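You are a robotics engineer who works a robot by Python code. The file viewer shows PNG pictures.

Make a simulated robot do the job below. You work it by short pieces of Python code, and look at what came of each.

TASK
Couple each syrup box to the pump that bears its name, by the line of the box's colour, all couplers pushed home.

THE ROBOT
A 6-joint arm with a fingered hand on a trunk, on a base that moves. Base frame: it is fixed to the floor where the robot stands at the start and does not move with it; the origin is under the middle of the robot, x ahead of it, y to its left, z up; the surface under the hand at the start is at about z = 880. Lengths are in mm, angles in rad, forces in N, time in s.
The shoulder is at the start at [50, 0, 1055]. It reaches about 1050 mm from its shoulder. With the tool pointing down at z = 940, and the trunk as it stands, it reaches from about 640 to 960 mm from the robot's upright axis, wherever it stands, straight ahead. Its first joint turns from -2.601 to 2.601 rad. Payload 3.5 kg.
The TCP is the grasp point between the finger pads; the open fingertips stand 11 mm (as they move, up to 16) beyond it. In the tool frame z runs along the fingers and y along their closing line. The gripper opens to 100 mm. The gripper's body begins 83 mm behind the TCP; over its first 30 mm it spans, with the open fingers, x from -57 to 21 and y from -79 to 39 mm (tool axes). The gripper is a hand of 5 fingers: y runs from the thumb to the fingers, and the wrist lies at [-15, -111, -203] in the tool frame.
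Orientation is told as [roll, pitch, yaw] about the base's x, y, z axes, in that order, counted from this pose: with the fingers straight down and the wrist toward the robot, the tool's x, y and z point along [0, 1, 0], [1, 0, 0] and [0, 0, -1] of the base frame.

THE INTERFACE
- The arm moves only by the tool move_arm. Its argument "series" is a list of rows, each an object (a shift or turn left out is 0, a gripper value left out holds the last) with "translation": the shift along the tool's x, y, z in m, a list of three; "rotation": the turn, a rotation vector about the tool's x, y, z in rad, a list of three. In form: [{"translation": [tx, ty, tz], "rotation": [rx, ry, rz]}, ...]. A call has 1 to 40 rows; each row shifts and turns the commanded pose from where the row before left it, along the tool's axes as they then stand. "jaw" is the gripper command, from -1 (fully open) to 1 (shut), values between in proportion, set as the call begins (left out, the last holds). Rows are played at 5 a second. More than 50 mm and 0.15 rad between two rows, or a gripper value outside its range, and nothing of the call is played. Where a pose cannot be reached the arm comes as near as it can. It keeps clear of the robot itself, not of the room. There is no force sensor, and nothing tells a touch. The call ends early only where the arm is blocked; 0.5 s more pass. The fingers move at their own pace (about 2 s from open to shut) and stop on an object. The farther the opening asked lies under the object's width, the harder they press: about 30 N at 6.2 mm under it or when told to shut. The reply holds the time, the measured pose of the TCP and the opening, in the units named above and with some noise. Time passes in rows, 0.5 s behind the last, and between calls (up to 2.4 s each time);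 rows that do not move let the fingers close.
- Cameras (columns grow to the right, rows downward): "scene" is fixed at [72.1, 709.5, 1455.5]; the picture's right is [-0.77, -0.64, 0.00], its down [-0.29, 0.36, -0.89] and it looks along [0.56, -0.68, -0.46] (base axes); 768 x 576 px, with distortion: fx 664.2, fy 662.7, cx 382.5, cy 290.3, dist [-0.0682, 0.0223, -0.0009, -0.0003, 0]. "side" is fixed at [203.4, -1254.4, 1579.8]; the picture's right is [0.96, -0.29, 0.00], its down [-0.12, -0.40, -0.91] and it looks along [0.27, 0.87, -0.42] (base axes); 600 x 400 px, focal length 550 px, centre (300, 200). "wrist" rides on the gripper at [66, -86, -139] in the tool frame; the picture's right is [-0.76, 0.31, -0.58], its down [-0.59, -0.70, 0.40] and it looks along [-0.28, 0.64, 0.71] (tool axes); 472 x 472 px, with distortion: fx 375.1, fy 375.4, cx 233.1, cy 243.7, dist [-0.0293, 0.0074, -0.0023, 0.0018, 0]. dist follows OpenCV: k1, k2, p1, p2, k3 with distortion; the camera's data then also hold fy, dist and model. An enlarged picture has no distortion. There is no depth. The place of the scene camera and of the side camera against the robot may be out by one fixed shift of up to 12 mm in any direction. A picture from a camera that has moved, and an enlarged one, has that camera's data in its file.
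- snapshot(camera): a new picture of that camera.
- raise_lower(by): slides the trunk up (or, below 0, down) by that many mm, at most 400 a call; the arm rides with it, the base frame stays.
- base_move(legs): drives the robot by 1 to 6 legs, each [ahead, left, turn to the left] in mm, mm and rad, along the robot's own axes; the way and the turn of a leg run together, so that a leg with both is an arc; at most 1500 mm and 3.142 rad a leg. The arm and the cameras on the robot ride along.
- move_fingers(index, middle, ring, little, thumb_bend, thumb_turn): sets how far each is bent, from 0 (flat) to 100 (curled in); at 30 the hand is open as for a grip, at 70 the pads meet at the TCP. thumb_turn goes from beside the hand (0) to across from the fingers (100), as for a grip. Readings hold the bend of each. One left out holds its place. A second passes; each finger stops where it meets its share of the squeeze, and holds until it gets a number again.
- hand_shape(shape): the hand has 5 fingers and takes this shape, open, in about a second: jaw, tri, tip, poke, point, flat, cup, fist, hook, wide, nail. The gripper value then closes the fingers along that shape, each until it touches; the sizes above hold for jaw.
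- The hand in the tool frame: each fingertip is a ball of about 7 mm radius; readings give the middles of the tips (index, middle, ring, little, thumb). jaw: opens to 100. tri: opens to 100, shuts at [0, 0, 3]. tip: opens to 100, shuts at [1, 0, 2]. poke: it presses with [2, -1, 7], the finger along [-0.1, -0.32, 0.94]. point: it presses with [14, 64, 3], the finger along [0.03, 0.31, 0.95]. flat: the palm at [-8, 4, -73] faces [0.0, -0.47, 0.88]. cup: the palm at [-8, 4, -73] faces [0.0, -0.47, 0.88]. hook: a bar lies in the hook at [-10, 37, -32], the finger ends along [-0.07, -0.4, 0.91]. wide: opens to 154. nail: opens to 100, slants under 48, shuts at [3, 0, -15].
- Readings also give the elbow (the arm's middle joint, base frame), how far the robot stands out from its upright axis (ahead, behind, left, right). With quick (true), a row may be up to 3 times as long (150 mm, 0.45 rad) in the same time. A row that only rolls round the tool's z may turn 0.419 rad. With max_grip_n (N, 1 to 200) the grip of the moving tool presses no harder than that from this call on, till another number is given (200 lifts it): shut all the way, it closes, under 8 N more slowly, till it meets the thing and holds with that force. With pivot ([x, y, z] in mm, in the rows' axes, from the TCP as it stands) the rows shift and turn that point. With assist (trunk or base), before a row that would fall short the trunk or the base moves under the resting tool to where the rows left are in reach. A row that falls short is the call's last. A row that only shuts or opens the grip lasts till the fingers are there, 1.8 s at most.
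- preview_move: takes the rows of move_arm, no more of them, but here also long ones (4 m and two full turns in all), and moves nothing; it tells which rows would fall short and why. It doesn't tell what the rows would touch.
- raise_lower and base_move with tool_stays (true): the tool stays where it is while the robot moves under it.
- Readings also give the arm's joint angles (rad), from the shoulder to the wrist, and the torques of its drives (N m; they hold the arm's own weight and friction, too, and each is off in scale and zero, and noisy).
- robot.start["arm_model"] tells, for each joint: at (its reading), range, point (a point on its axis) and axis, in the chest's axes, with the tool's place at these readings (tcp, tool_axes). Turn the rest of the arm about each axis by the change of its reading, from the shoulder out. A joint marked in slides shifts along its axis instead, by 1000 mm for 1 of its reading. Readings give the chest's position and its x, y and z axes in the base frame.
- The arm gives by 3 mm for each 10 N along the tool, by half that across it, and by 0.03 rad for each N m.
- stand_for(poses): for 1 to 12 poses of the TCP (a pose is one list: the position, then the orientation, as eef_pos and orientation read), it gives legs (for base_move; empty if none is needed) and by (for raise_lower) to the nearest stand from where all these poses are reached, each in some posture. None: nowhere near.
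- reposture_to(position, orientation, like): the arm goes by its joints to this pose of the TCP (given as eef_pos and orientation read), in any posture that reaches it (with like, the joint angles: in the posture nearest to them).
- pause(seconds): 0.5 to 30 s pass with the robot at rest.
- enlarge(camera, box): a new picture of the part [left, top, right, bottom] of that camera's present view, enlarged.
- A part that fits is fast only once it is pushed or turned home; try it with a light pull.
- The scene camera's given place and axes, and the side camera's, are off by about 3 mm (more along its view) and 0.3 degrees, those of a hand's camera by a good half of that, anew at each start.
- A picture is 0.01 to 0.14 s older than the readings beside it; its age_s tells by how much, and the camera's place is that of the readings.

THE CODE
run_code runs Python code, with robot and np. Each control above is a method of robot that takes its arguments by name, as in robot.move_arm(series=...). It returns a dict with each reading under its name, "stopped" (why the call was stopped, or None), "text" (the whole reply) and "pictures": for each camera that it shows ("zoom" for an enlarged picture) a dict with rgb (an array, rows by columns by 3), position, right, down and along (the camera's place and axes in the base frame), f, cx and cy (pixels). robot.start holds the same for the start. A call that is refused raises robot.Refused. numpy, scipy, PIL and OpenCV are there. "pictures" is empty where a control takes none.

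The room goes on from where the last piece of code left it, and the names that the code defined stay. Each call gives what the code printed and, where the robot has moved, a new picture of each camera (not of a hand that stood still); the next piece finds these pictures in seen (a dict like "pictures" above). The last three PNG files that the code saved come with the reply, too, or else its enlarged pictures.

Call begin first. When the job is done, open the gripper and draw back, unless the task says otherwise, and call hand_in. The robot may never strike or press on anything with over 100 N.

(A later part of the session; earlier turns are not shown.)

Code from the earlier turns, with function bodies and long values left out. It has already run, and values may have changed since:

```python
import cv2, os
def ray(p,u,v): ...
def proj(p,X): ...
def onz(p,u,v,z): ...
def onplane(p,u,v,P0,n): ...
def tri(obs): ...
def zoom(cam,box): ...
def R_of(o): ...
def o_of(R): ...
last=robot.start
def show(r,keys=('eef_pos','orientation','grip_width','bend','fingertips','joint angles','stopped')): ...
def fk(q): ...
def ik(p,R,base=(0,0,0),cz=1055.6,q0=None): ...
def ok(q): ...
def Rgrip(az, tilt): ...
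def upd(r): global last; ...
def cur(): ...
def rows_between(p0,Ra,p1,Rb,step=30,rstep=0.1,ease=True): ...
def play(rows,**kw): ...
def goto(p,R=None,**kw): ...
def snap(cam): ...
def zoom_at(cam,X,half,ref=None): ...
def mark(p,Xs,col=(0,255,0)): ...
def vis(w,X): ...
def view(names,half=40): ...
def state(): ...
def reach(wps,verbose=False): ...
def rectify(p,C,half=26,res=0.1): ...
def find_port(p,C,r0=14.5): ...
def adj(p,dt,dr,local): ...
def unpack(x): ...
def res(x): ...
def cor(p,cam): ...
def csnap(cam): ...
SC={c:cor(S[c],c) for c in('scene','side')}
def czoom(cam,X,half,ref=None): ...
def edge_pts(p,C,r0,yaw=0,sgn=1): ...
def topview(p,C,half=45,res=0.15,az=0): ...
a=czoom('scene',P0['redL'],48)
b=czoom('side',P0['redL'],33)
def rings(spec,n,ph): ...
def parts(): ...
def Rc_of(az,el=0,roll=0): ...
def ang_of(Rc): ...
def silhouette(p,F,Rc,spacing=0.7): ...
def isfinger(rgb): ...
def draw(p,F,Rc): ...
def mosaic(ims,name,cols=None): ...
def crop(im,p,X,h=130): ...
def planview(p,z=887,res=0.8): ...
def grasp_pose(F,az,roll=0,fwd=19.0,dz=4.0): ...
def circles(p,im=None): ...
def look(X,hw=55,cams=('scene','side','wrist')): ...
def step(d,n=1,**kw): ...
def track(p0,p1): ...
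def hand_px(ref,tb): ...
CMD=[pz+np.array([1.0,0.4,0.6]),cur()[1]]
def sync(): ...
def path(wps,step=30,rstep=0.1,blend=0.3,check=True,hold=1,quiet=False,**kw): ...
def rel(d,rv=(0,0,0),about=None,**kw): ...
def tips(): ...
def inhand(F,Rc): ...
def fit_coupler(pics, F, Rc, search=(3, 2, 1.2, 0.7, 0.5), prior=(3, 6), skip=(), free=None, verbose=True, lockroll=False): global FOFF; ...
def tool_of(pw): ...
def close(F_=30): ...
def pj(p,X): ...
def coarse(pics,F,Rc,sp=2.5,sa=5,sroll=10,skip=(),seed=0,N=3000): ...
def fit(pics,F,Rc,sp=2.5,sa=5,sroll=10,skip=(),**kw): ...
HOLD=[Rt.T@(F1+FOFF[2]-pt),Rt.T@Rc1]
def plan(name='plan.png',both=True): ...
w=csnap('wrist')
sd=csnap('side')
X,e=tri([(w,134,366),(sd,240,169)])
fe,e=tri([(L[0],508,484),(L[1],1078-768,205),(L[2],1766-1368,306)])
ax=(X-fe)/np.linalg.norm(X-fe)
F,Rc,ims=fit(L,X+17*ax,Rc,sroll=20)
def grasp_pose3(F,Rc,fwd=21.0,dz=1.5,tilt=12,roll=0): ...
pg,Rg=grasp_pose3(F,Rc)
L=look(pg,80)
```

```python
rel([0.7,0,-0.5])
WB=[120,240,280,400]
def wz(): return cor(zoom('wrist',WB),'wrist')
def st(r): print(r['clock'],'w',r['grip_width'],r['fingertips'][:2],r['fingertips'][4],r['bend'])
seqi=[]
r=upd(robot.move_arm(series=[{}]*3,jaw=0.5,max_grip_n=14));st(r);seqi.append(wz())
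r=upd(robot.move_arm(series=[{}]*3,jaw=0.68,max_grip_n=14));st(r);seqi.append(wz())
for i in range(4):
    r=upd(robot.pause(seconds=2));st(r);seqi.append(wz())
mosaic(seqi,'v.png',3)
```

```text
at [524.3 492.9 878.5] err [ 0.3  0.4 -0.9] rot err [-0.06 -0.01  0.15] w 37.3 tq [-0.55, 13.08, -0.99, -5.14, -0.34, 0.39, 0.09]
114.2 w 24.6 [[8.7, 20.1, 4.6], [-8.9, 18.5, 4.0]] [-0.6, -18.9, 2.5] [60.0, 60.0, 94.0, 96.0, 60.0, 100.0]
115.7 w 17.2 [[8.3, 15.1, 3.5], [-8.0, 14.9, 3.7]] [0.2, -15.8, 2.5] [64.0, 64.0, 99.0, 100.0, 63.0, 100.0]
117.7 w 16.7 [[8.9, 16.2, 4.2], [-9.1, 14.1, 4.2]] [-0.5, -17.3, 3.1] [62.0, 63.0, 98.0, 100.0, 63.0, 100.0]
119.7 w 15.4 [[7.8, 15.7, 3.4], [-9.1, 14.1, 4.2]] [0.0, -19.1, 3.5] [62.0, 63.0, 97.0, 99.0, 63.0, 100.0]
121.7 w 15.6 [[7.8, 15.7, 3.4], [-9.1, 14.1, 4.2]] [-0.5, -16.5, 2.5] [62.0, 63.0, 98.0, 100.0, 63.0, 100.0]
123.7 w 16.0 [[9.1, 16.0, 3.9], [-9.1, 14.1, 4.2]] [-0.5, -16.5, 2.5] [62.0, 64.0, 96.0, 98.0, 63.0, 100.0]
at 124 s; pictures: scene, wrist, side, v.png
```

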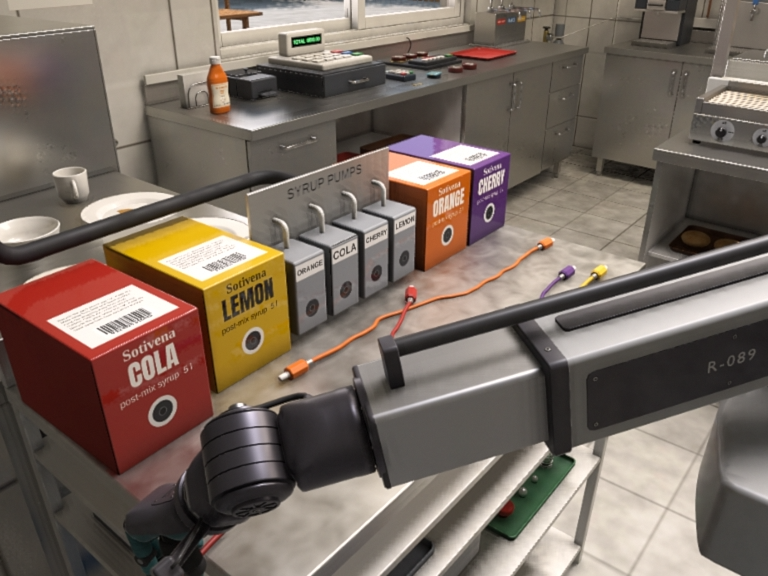

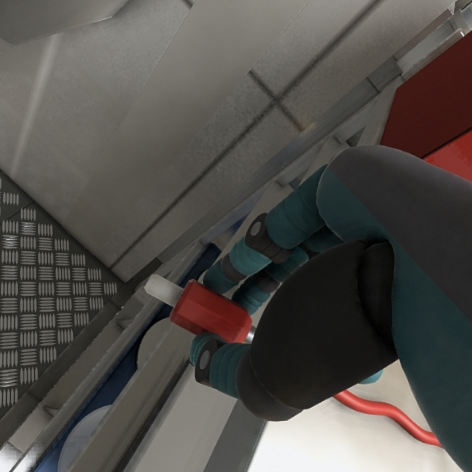

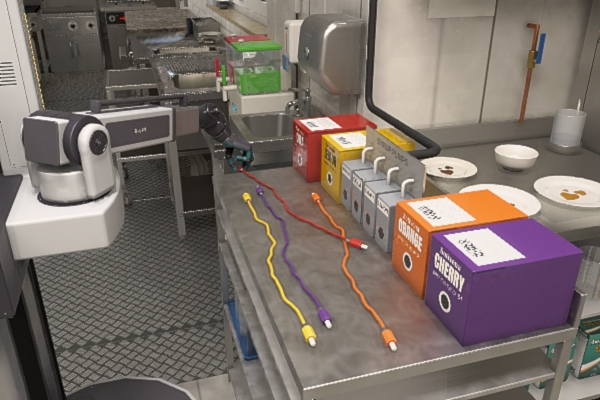

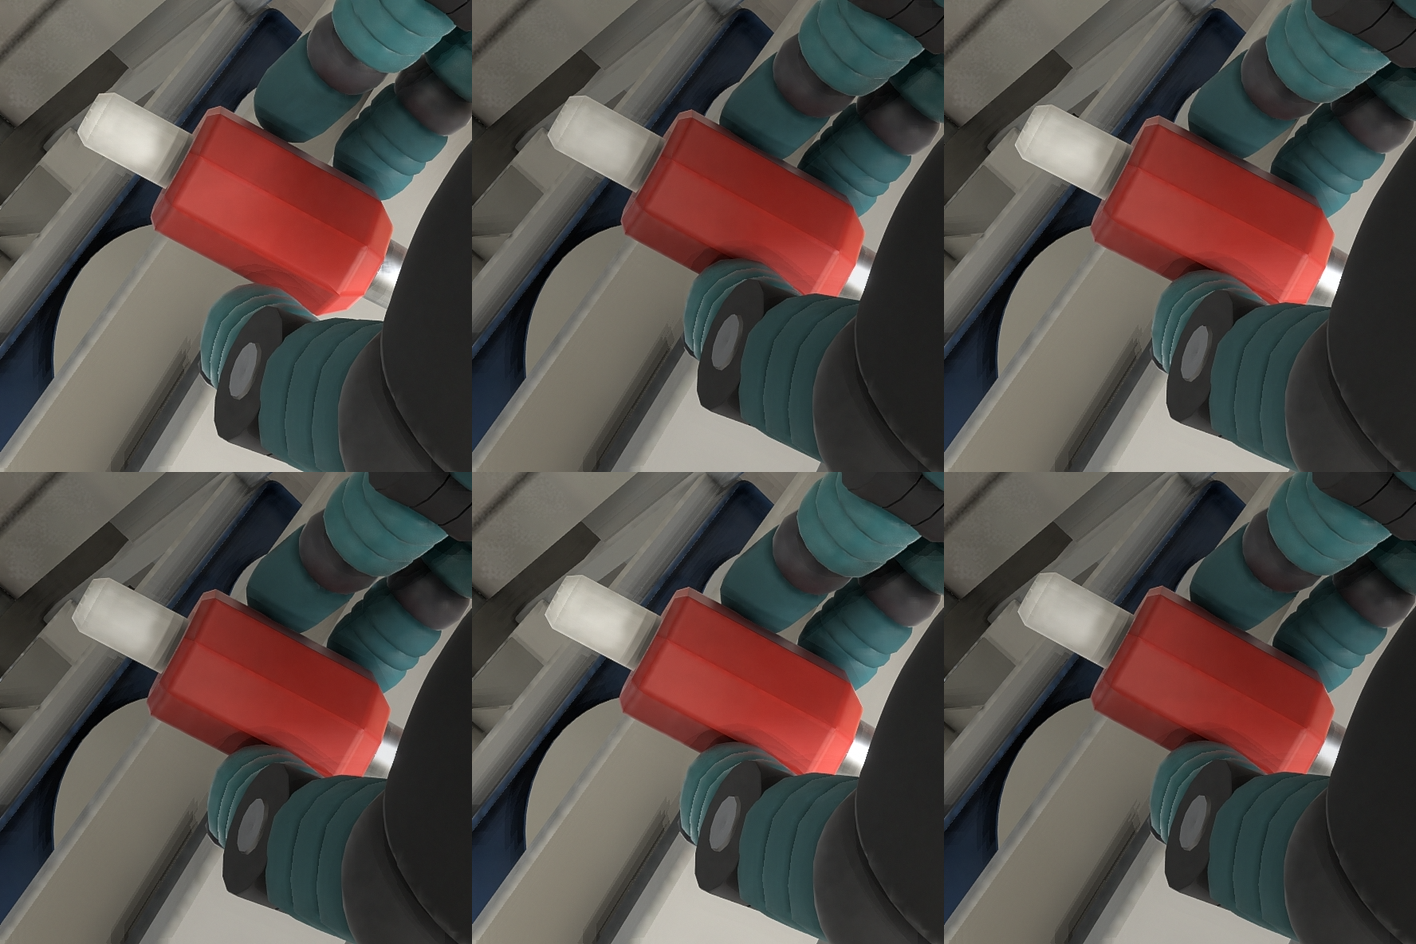

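```python
w_low=csnap('wrist')
path([(CMD[0]+[0,0,30],None),([522,500,960],Rgrip(99,12))],step=8,rstep=0.05);st(last)
w_hi=csnap('wrist');sd=czoom('side',[600,800,900],50)
mosaic([w_low,w_hi,sd,wz()],'v.png',4)
```

```text
at [523.5 500.7 960.1] err [1.5 0.7 0.1] rot err [ 0.07  0.13 -0.29] w 16.3 tq [0.39, 13.46, -0.88, -0.96, 0.04, 0.66, 0.0]
127.4 w 16.3 [[9.1, 16.0, 3.9], [-9.1, 14.1, 4.2]] [-0.5, -16.5, 2.5] [62.0, 63.0, 95.0, 97.0, 63.0, 100.0]
at 127 s; pictures: scene, wrist, side, v.png
```

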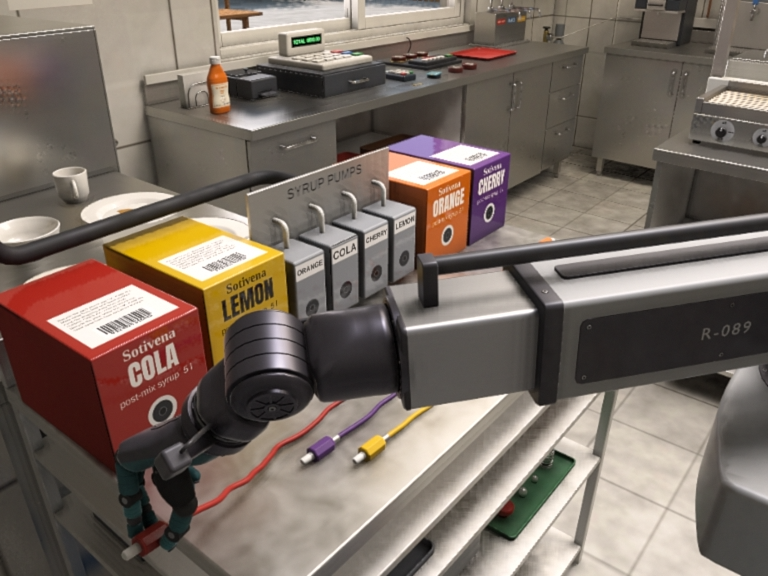

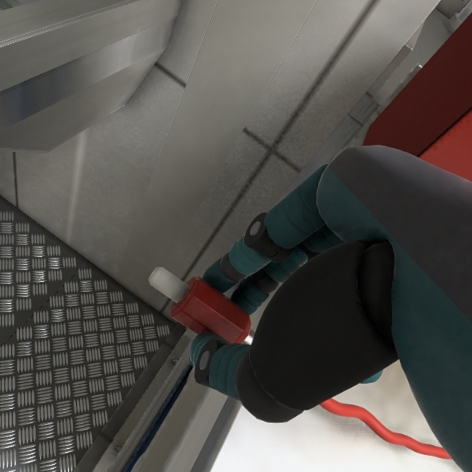

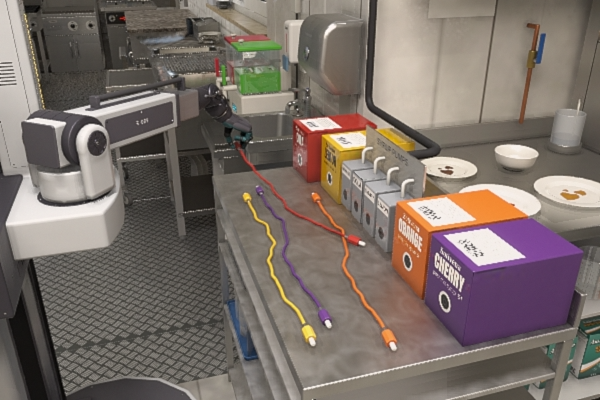

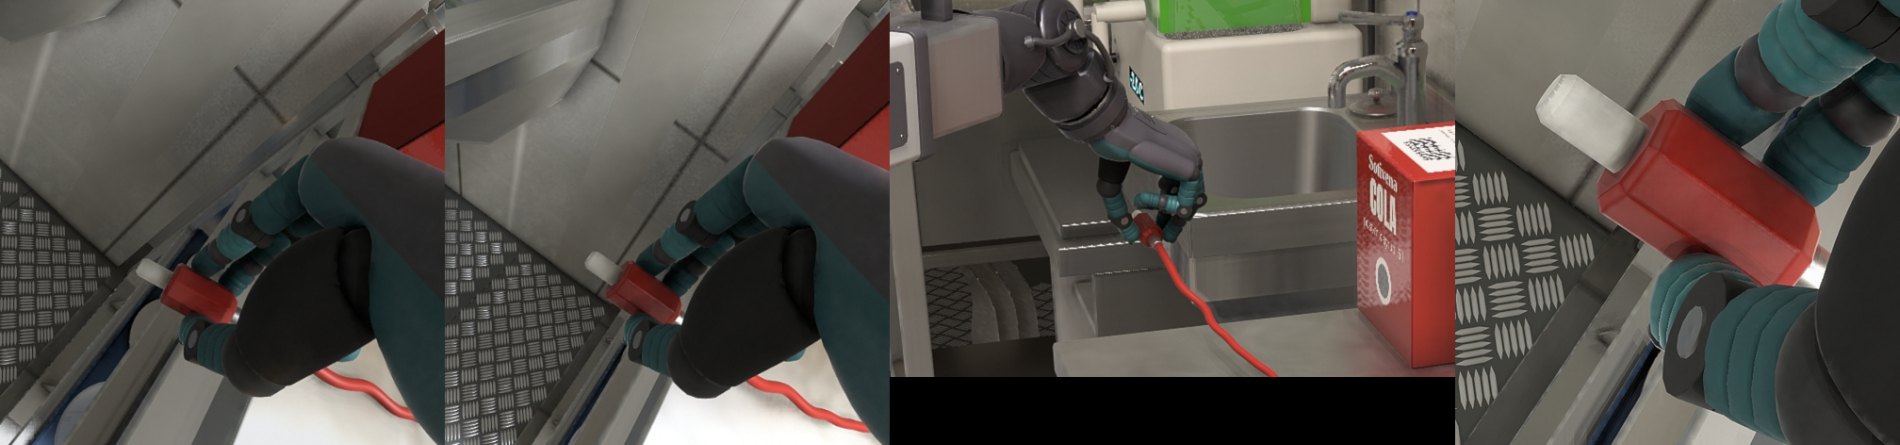

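```python
def measure(guess=None,cams=('scene','side','wrist'),name='v.png',skip=('fer',),**kw):
    Fh,Rh=guess or HOLD;p,R=CMD;F=p+R@Fh;Rc=R@Rh
    L=[wz() if c_=='wrist' else czoom(c_,F,{'scene':48,'side':33}[c_]) for c_ in cams]
    F,Rc,ims=fit(L,F,Rc,skip=skip,**kw)
    if 'wrist' in cams:
        i=cams.index('wrist');pt,Rt=tool_of(L[i]);HOLD[0],HOLD[1]=Rt.T@(F+FOFF[i]-pt),Rt.T@Rc
    else: HOLD[0],HOLD[1]=R.T@(F-p),R.T@Rc
    a=HOLD[1][:,0];print('in hand',HOLD[0].round(1),'tilt',round(np.degrees(np.arctan2(a[2],a[0])),1),'side',round(np.degrees(np.arcsin(a[1])),1))
    if name: mosaic(ims,name,3)
    return F,Rc,L
Rh=Rgrip(0,0).T
F,Rc,L=measure([np.array([20,-1,2.]),Rh],sa=8,sroll=15)
```

```text
fit F [516.64 521.38 961.95] tip [514.58 536.97 964.9 ] az/el/roll [97.5 10.6  6.7] n [121, 68, 116] off [[-0.1, 0.1, -0.1], [0.1, -0.0, 0.0], [0.1, -0.9, 0.8]]
in hand [21.1 -0.5  0.9] tilt 1.5 side 1.3
at 127 s; pictures: v.png
```

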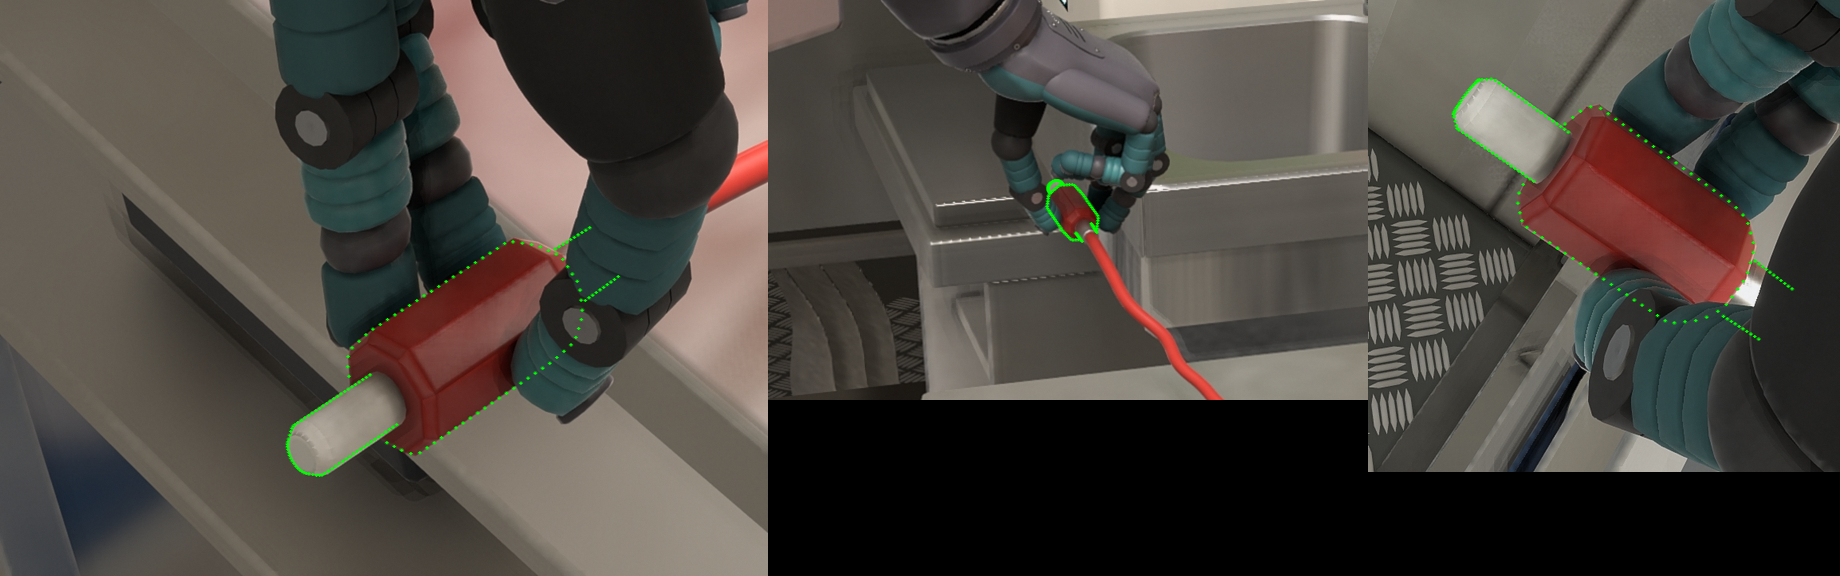

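```python
ims=[]
for p in ([516,550,940],[505,600,935]):
    goto(p,Rgrip(99,8),step=8);st(last);ims.append(wz())
plan()
mosaic(ims,'v.png')
```

```text
at [515.6 548.9 940.8] err [-0.4 -1.1  0.8] rot err [-0.12 -0.19 -0.23] w 15.9 tq [-0.61, 13.75, -1.67, -1.79, -0.25, 0.47, 0.13]
130.0 w 15.9 [[9.1, 16.0, 3.9], [-9.1, 14.1, 4.2]] [-0.5, -16.5, 2.5] [62.0, 63.0, 95.0, 98.0, 63.0, 100.0]
at [504.5 601.  934.6] err [-0.5  1.  -0.4] rot err [-0.04 -0.01  0.17] w 15.3 tq [-0.45, 15.16, -1.16, -2.4, -0.17, 0.56, -0.03]
132.3 w 15.3 [[8.0, 15.4, 3.4], [-8.8, 15.4, 4.6]] [0.5, -17.6, 2.4] [62.0, 63.0, 95.0, 97.0, 63.0, 100.0]
at 132 s; pictures: scene, wrist, side, plan.png, v.png
```

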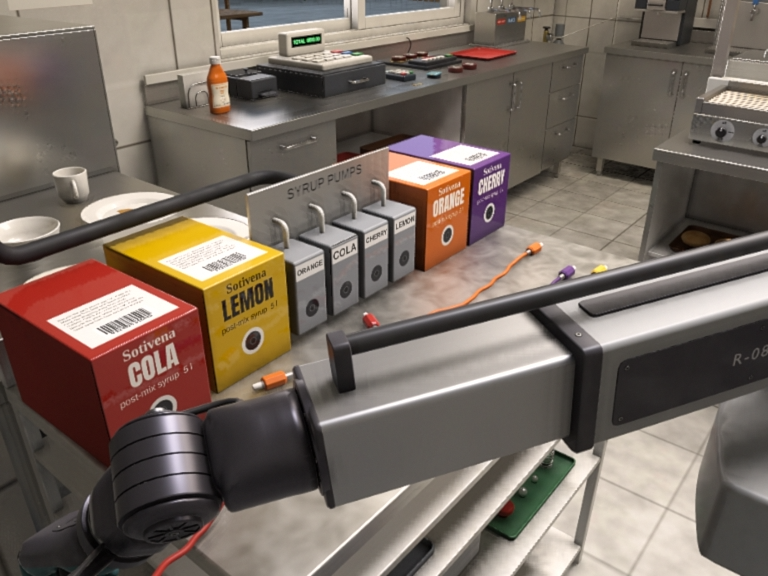

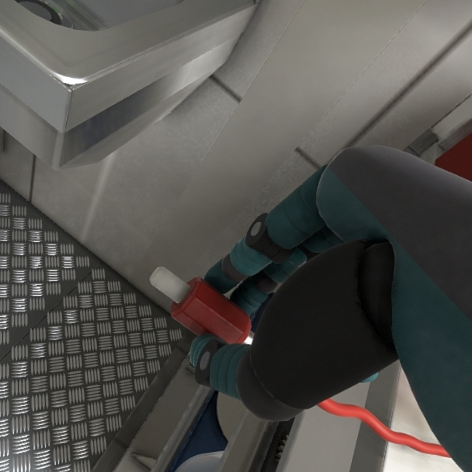

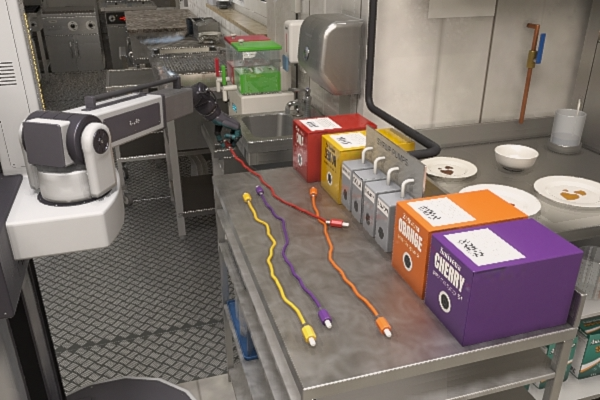

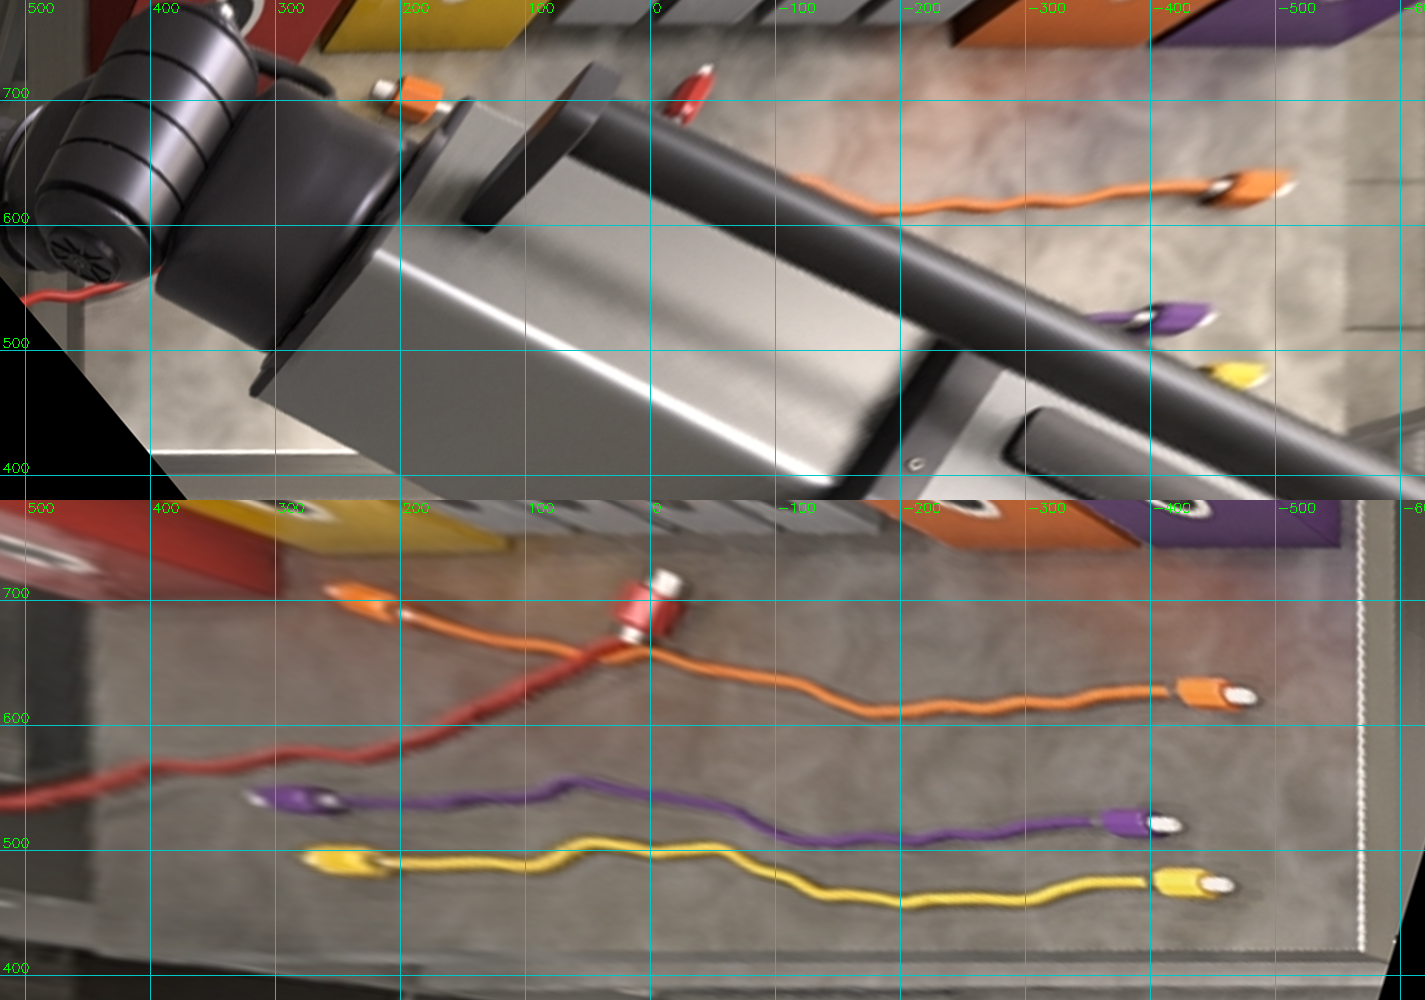

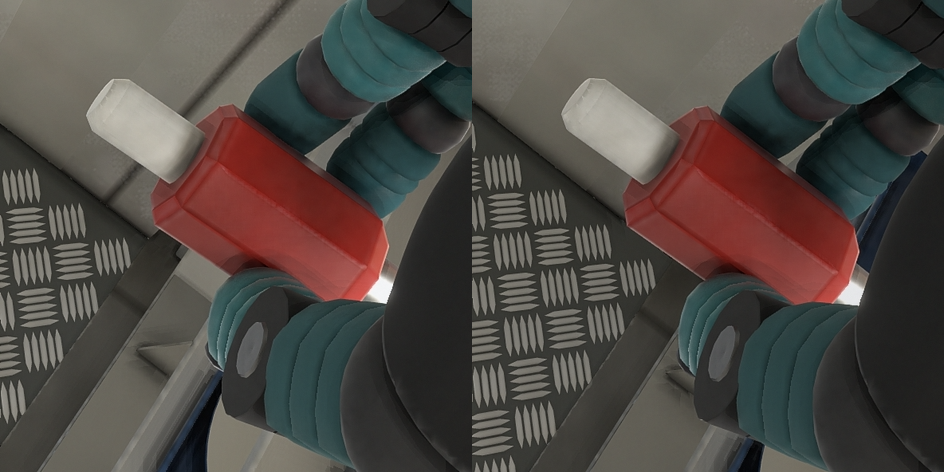

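```python
ims=[]
for p,az in (([560,540,945],70),([600,460,945],35),([625,372,942],2)):
    goto(p,Rgrip(az,6),step=12,rstep=0.07);st(last);ims.append(wz())
mosaic(ims,'v2.png')
F,Rc,L=measure(sa=7)
```

```text
at [559.4 539.9 945. ] err [-0.6 -0.1  0. ] rot err [-0.09  0.03  0.29] w 15.3 tq [0.12, 14.46, -0.83, -2.37, -0.58, 0.25, 0.03]
134.7 w 15.3 [[8.0, 15.4, 3.4], [-8.8, 15.4, 4.6]] [0.5, -17.6, 2.4] [62.0, 63.0, 95.0, 97.0, 63.0, 100.0]
at [599.5 461.3 944.4] err [-0.5  1.3 -0.6] rot err [-0.1   0.05  0.05] w 15.2 tq [-0.51, 15.16, -1.4, -2.08, -0.67, -0.19, 0.0]
137.4 w 15.2 [[8.0, 15.4, 3.4], [-8.2, 14.2, 3.9]] [0.3, -17.6, 2.6] [62.0, 64.0, 95.0, 97.0, 64.0, 100.0]
at [624.7 372.3 940.6] err [-0.3  0.3 -1.4] rot err [ 0.   -0.07 -0.12] w 16.0 tq [-0.18, 15.98, -0.8, -0.94, -0.42, -0.47, 0.01]
139.9 w 16.0 [[7.1, 14.8, 3.7], [-9.1, 14.7, 3.2]] [0.0, -16.6, 2.6] [63.0, 64.0, 94.0, 96.0, 63.0, 100.0]
fit F [646.68 368.72 949.84] tip [662.59 367.6  950.98] az/el/roll [-4.   4.1  8.4] n [29, 29, 17] off [[0.0, -0.0, 0.0], [-0.0, 0.0, -0.0], [0.2, 0.2, -0.2]]
in hand [21.9  3.4 -7.2] tilt 2.0 side 5.8
at 140 s; pictures: scene, wrist, side, v2.png, v.png
```

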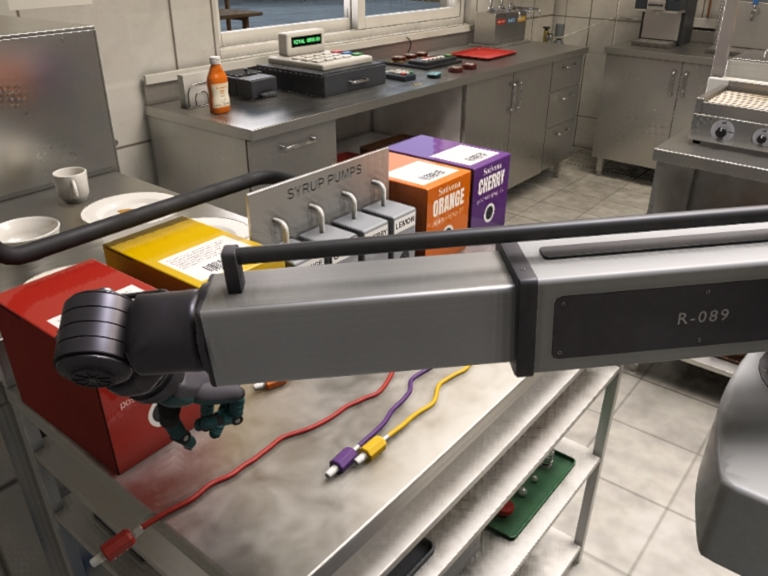

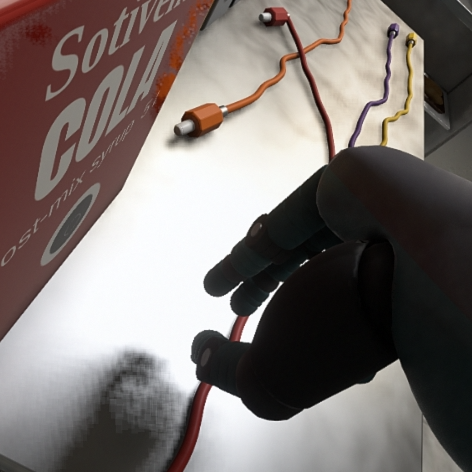

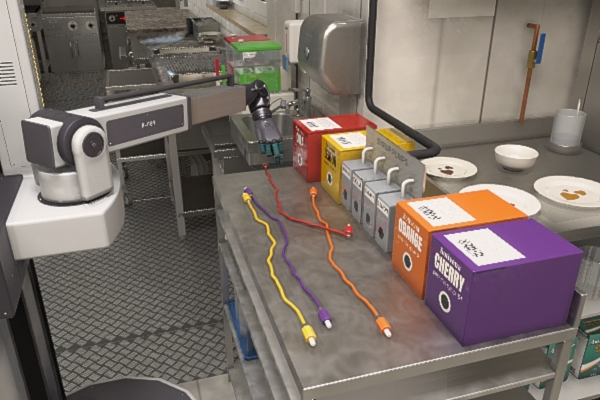

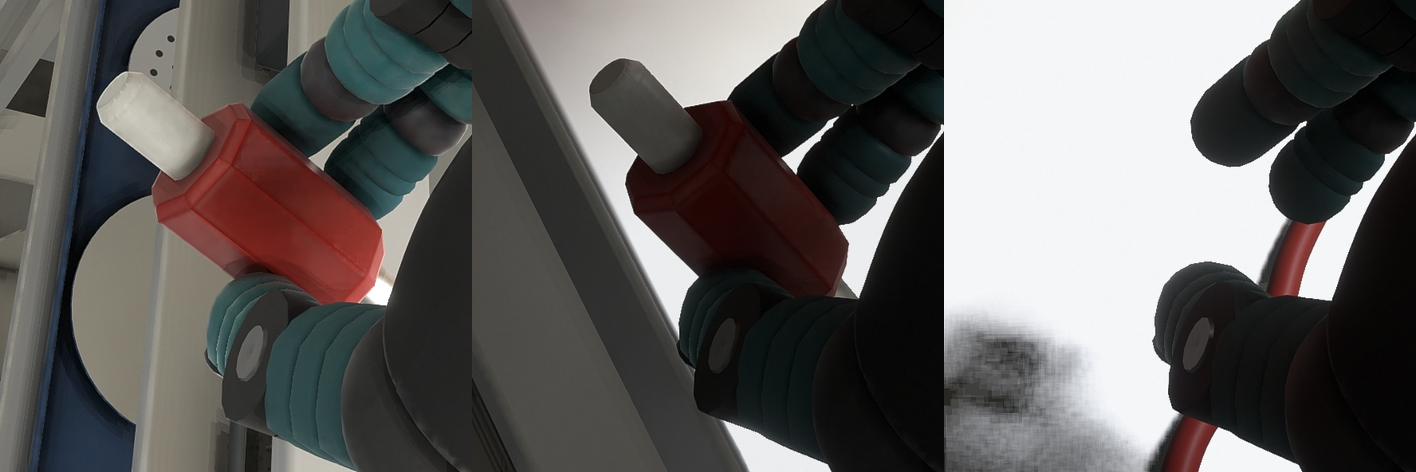

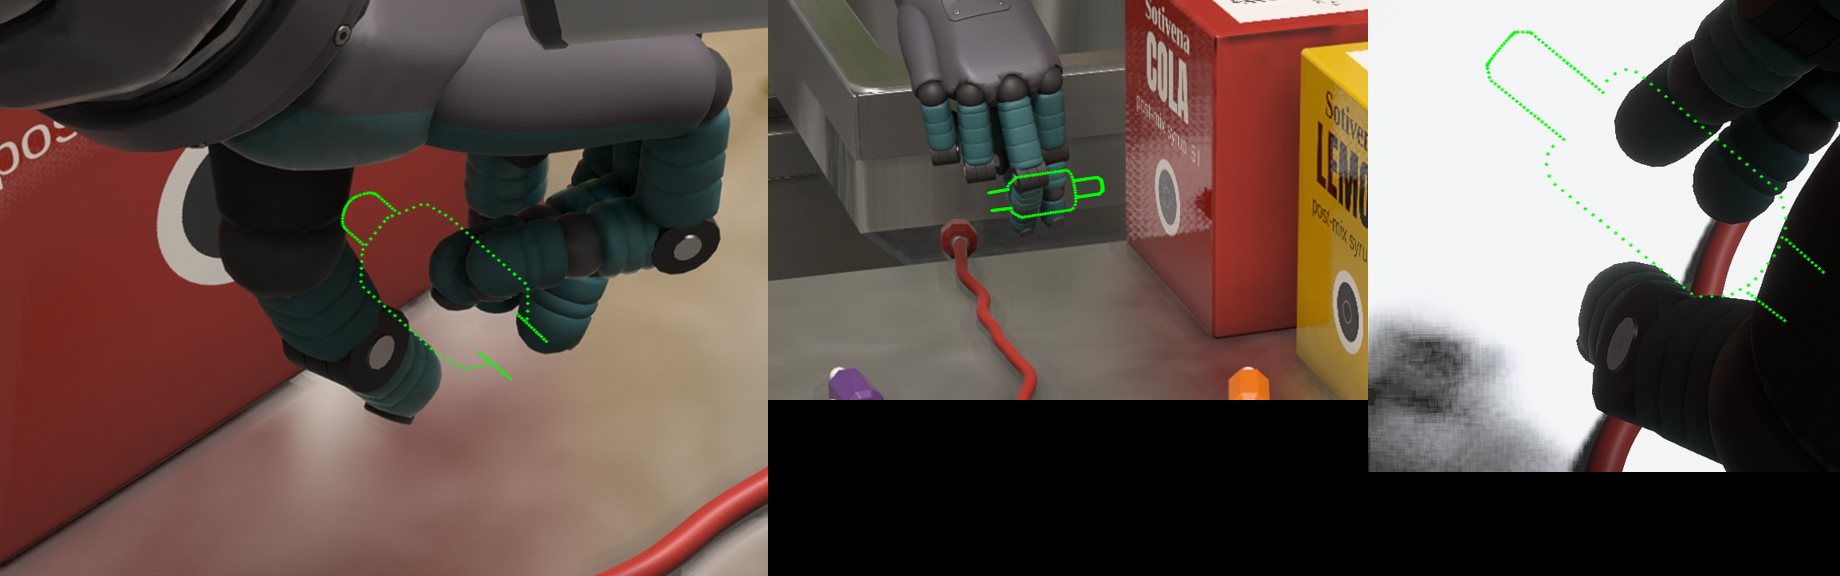

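```python
path([([600,400,1050],None),([560,480,1150],Rgrip(60,10))],jaw=0.25,max_grip_n=200)
plan()
a=czoom('scene',[680,50,890],110);b=czoom('side',[620,80,890],60)
mosaic([a,b],'v.png')
```

```text
[-0.78  1.65  0.    0.24 -0.58 -1.99  2.21] 0.01
[-0.83  1.69  0.    0.22 -0.64 -1.89  2.01] 0.12
[-0.86  1.73  0.    0.2  -0.66 -1.78  1.81] 0.23
[-0.89  1.77  0.    0.18 -0.65 -1.66  1.62] 0.35
[-0.9   1.81  0.    0.16 -0.61 -1.54  1.41] 0.47
Traceback (most recent call last):
  File "code37", line 2, in <module>
    path([([600,400,1050],None),([560,480,1150],Rgrip(60,10))],jaw=0.25,max_grip_n=200)
    ~~~~^^^^^^^^^^^^^^^^^^^^^^^^^^^^^^^^^^^^^^^^^^^^^^^^^^^^^^^^^^^^^^^^^^^^^^^^^^^^^^^
  File "code19", line 8, in path
    if m<0.012: reach(wps,True);raise RuntimeError(f'out of reach {m}')
                                ^^^^^^^^^^^^^^^^^^^^^^^^^^^^^^^^^^^^^^^
RuntimeError: out of reach 0.01
at 140 s; pictures: none, as the robot has not moved
```

```python
path([([605,380,1000],Rgrip(15,12)),([560,480,1170],Rgrip(60,10))],jaw=0.25,max_grip_n=200)
plan()
a=czoom('scene',[680,50,890],110);b=czoom('side',[620,80,890],60)
mosaic([a,b],'v.png')
```

```text
at [ 560.2  481.4 1169.7] err [ 0.2  1.4 -0.3] rot err [-0.1   0.12 -0.02] w 38.6 tq [0.02, 14.24, -1.07, 7.66, -0.56, 0.4, -0.02]
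at 143 s; pictures: scene, wrist, side, plan.png, v.png
```

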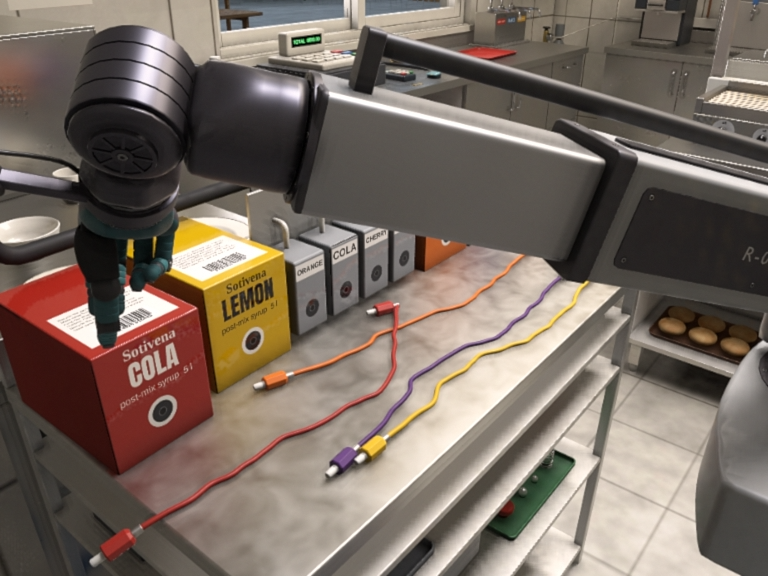

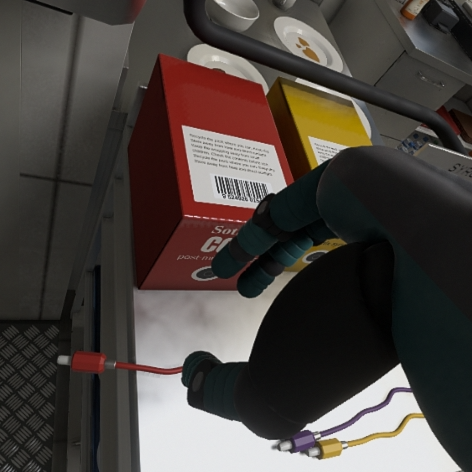

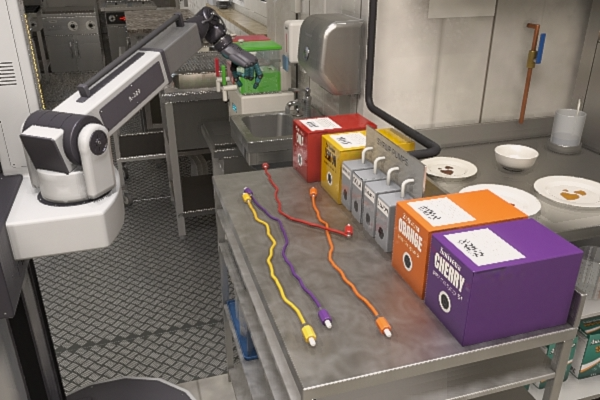

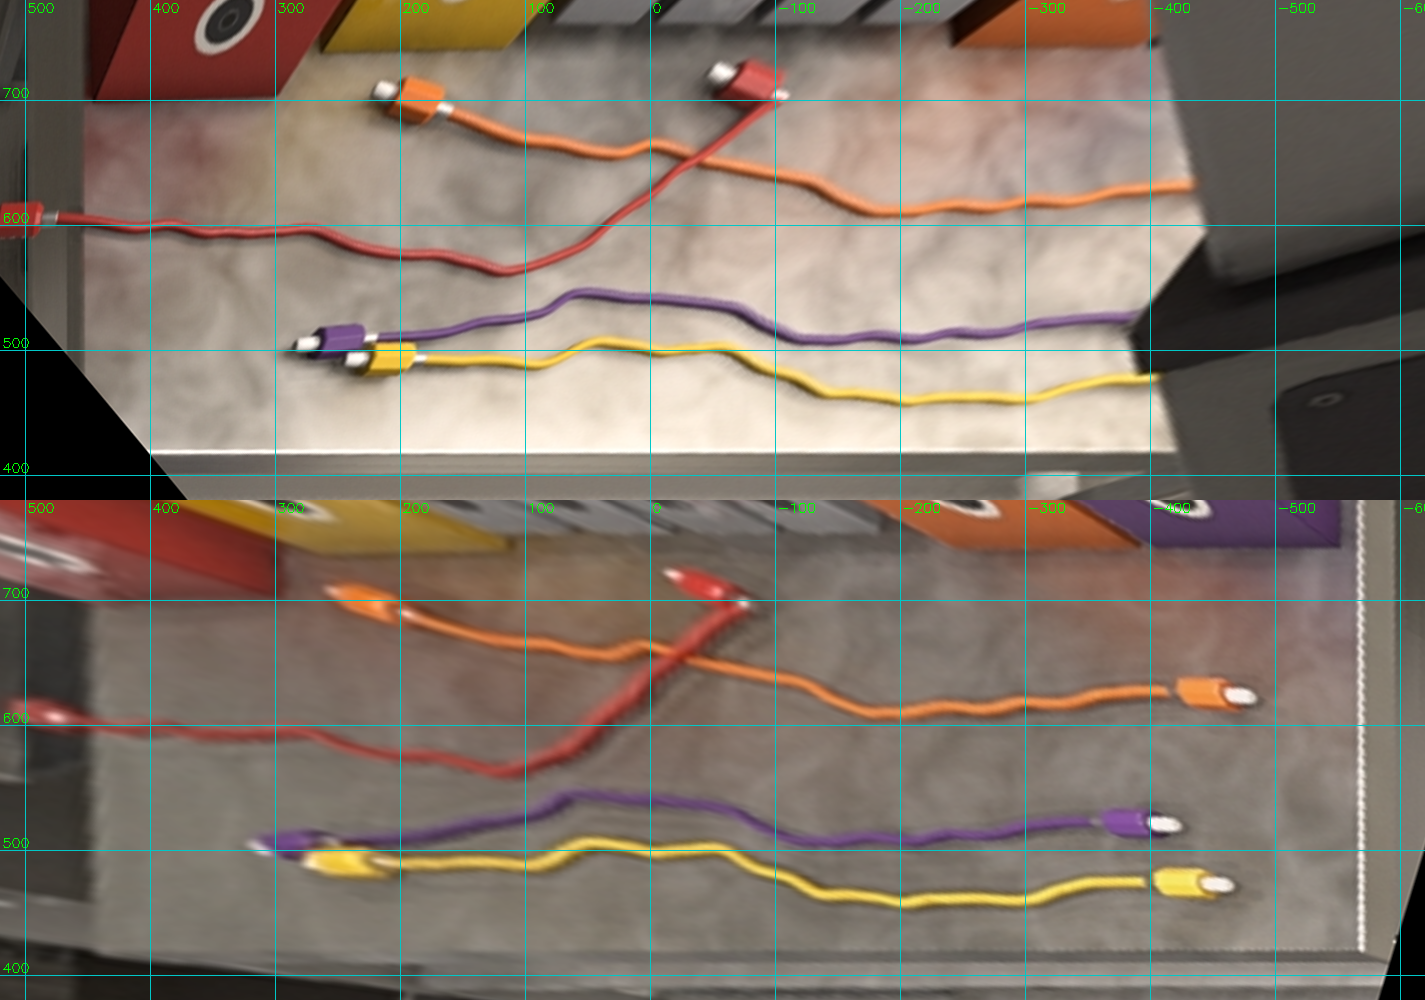

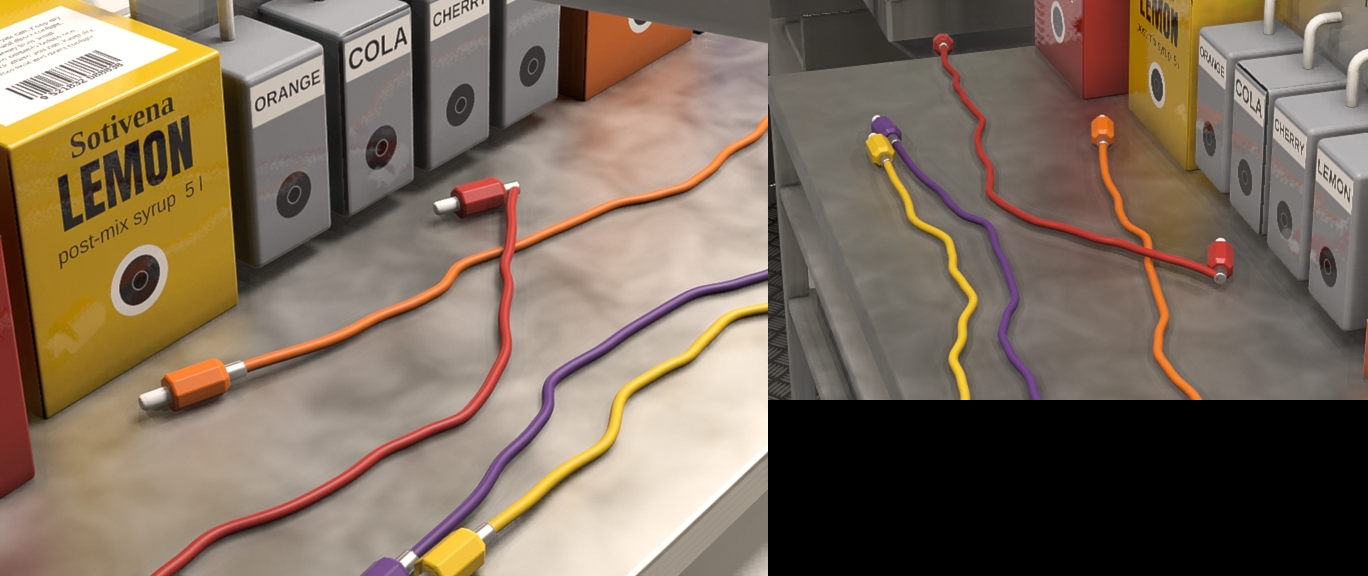

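```python
def localplan(p,C,z,half=90,res=0.3):
    xs=np.arange(C[0]+half,C[0]-half,-res);ys=np.arange(C[1]+half,C[1]-half,-res);Y,X=np.meshgrid(ys,xs)
    P3=np.stack([X,Y,np.full(X.shape,z)],-1).reshape(-1,3)
    uv=proj(p,P3).reshape(*X.shape,2).astype(np.float32)
    im=cv2.remap(p['rgb'],uv[...,0],uv[...,1],cv2.INTER_CUBIC)
    for x in range(int(np.ceil((C[0]-half)/20)*20),int(C[0]+half),20):
        r_=int((C[0]+half-x)/res);cv2.putText(im,str(x),(2,r_+4),0,0.4,(0,255,0),1)
        for y in range(int(np.ceil((C[1]-half)/20)*20),int(C[1]+half),20):
            c_=int((C[1]+half-y)/res);cv2.drawMarker(im,(c_,r_),(0,220,220),cv2.MARKER_CROSS,5,1)
    for y in range(int(np.ceil((C[1]-half)/20)*20),int(C[1]+half),20):
        cv2.putText(im,str(y),(int((C[1]+half-y)/res)-12,12),0,0.4,(0,255,0),1)
    return im
def lp(C,z,half=90,name='lp.png',cams=('scene','side','wrist')):
    X=np.array([C[0],C[1],z]);L=[]
    for c_ in cams:
        if c_=='wrist': L.append(csnap('wrist'))
        else: L.append(czoom(c_,X,max({'scene':48,'side':33}[c_],half*0.9*SC[c_]['f']/np.linalg.norm(X-SC[c_]['position']))))
    mosaic([localplan(p,C,z,half,half/300) for p in L],name);return L
a_=czoom('scene',[650,-20,890],70)
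path([([640,150,1100],Rgrip(90,5)),([630,-10,990],Rgrip(125,0))],jaw=0.4)
b_=czoom('side',[650,-20,890],45);w=csnap('wrist')
mosaic([localplan(p,[650,-20],892) for p in (a_,b_,w)],'lp.png')
```

```text
at [629.5 -11.3 989.6] err [-0.5 -1.3 -0.4] rot err [ 0.07 -0.09  0.12] w 28.7 tq [-0.32, 11.48, -1.63, 0.86, 0.84, 0.23, 0.09]
at 148 s; pictures: scene, wrist, side, lp.png
```

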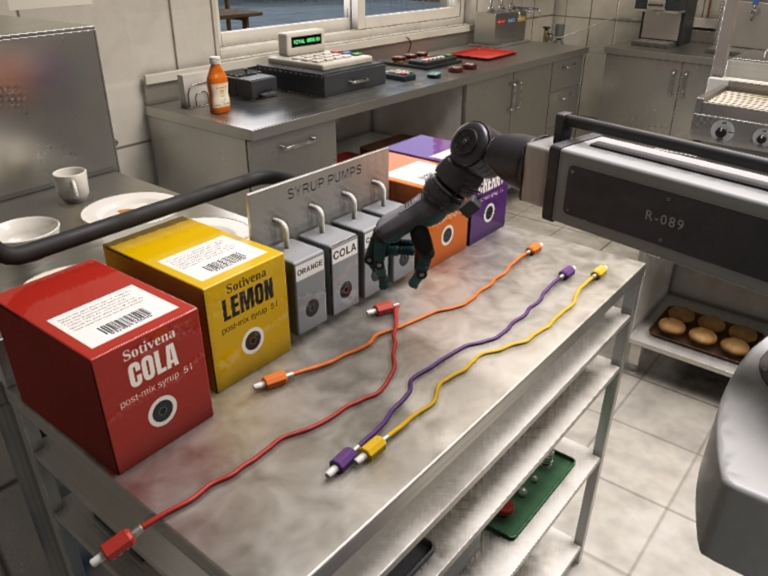

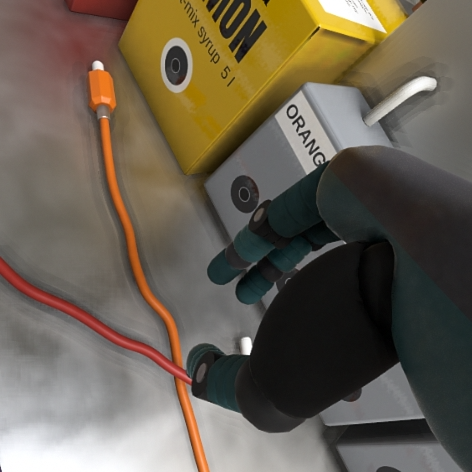

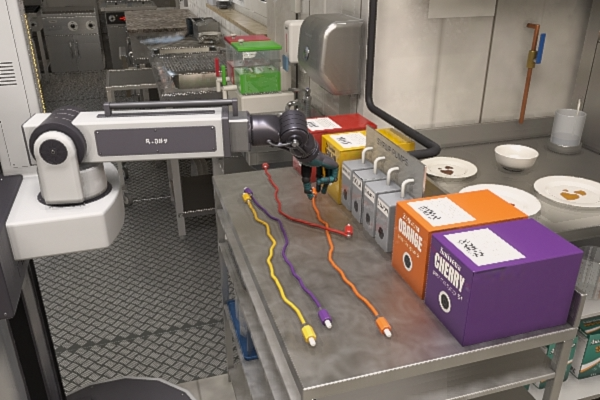

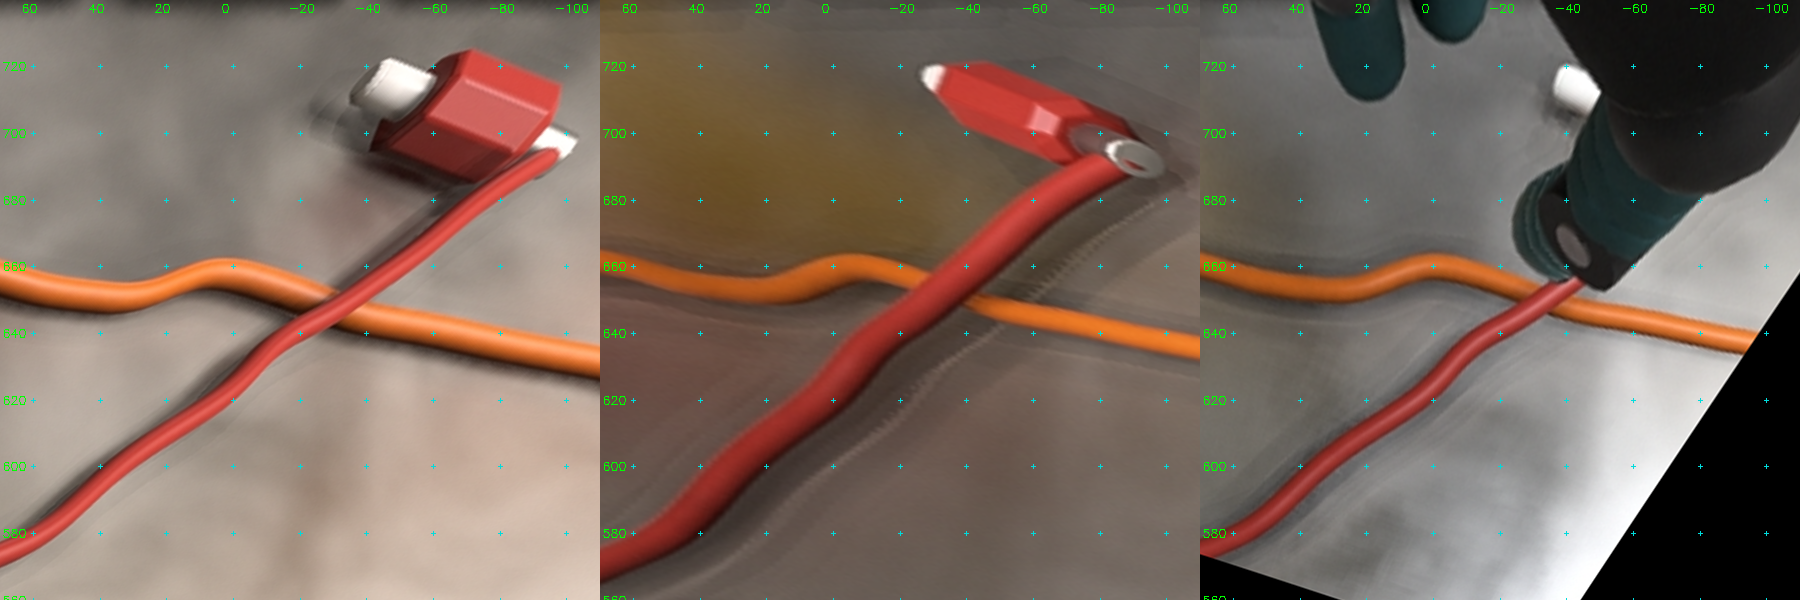

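```python
Rp=Rgrip(124,0)
path([([612,16,925],Rp),([612,16,902],Rp)],step=12,jaw=0.5)
goto([612,16,894.5],Rp,step=3,hold=2)
i0=wz()
r=upd(robot.move_arm(series=[{}]*4,jaw=1,max_grip_n=8));st(r)
i1=wz()
rel([0,0,30],step=6);st(last);i2=wz()
rel([-8,0,55],step=8);st(last)
mosaic([i0,i1,i2,czoom('scene',[650,-40,930],80),czoom('side',[650,-40,930],50)],'v.png',3)
```

```text
at [611.7  15.  900.7] err [-0.3 -1.  -1.3] rot err [ 0.05 -0.17  0.03] w 25.2 tq [-0.23, 10.46, -0.98, -4.53, 0.79, 0.33, 0.02]
at [610.3  13.5 894.7] err [-1.7 -2.5  0.2] rot err [ 0.05 -0.17  0.03] w 25.2 tq [-0.67, 10.99, -1.23, -4.97, 0.69, 0.36, 0.04]
155.3 w 0.0 [[8.5, 4.0, 1.8], [-8.3, 3.7, 5.0]] [0.2, -8.8, 3.6] [72.0, 70.0, 94.0, 96.0, 70.0, 100.0]
at [612.5  14.9 924.9] err [ 1.  -0.3  0.3] rot err [ 0.03 -0.12  0.02] w 0.0 tq [-0.5, 10.37, -1.15, -3.22, 0.81, 0.39, 0.07]
157.4 w 0.0 [[8.4, 3.2, 1.2], [-8.2, 3.4, 3.2]] [-0.7, -3.8, 2.6] [72.0, 71.0, 100.0, 100.0, 70.0, 100.0]
[ 0.13  1.55  0.   -0.01  0.47 -1.08 -0.85] -0.02
Traceback (most recent call last):
  File "code40", line 9, in <module>
    rel([-8,0,55],step=8);st(last)
    ~~~^^^^^^^^^^^^^^^^^^
  File "code19", line 23, in rel
    return goto(c+Q@(p-c)+np.array(d,float),Q@R,**kw)
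  File "code7", line 35, in goto
    def goto(p,R=None,**kw): return path([(p,R)],**kw)
                                    ~~~~^^^^^^^^^^^^^^
  File "code19", line 8, in path
    if m<0.012: reach(wps,True);raise RuntimeError(f'out of reach {m}')
                                ^^^^^^^^^^^^^^^^^^^^^^^^^^^^^^^^^^^^^^^
RuntimeError: out of reach -0.02
at 157 s; pictures: scene, wrist, side, 312_zoom.png, 314_zoom.png, 316_zoom.png
```

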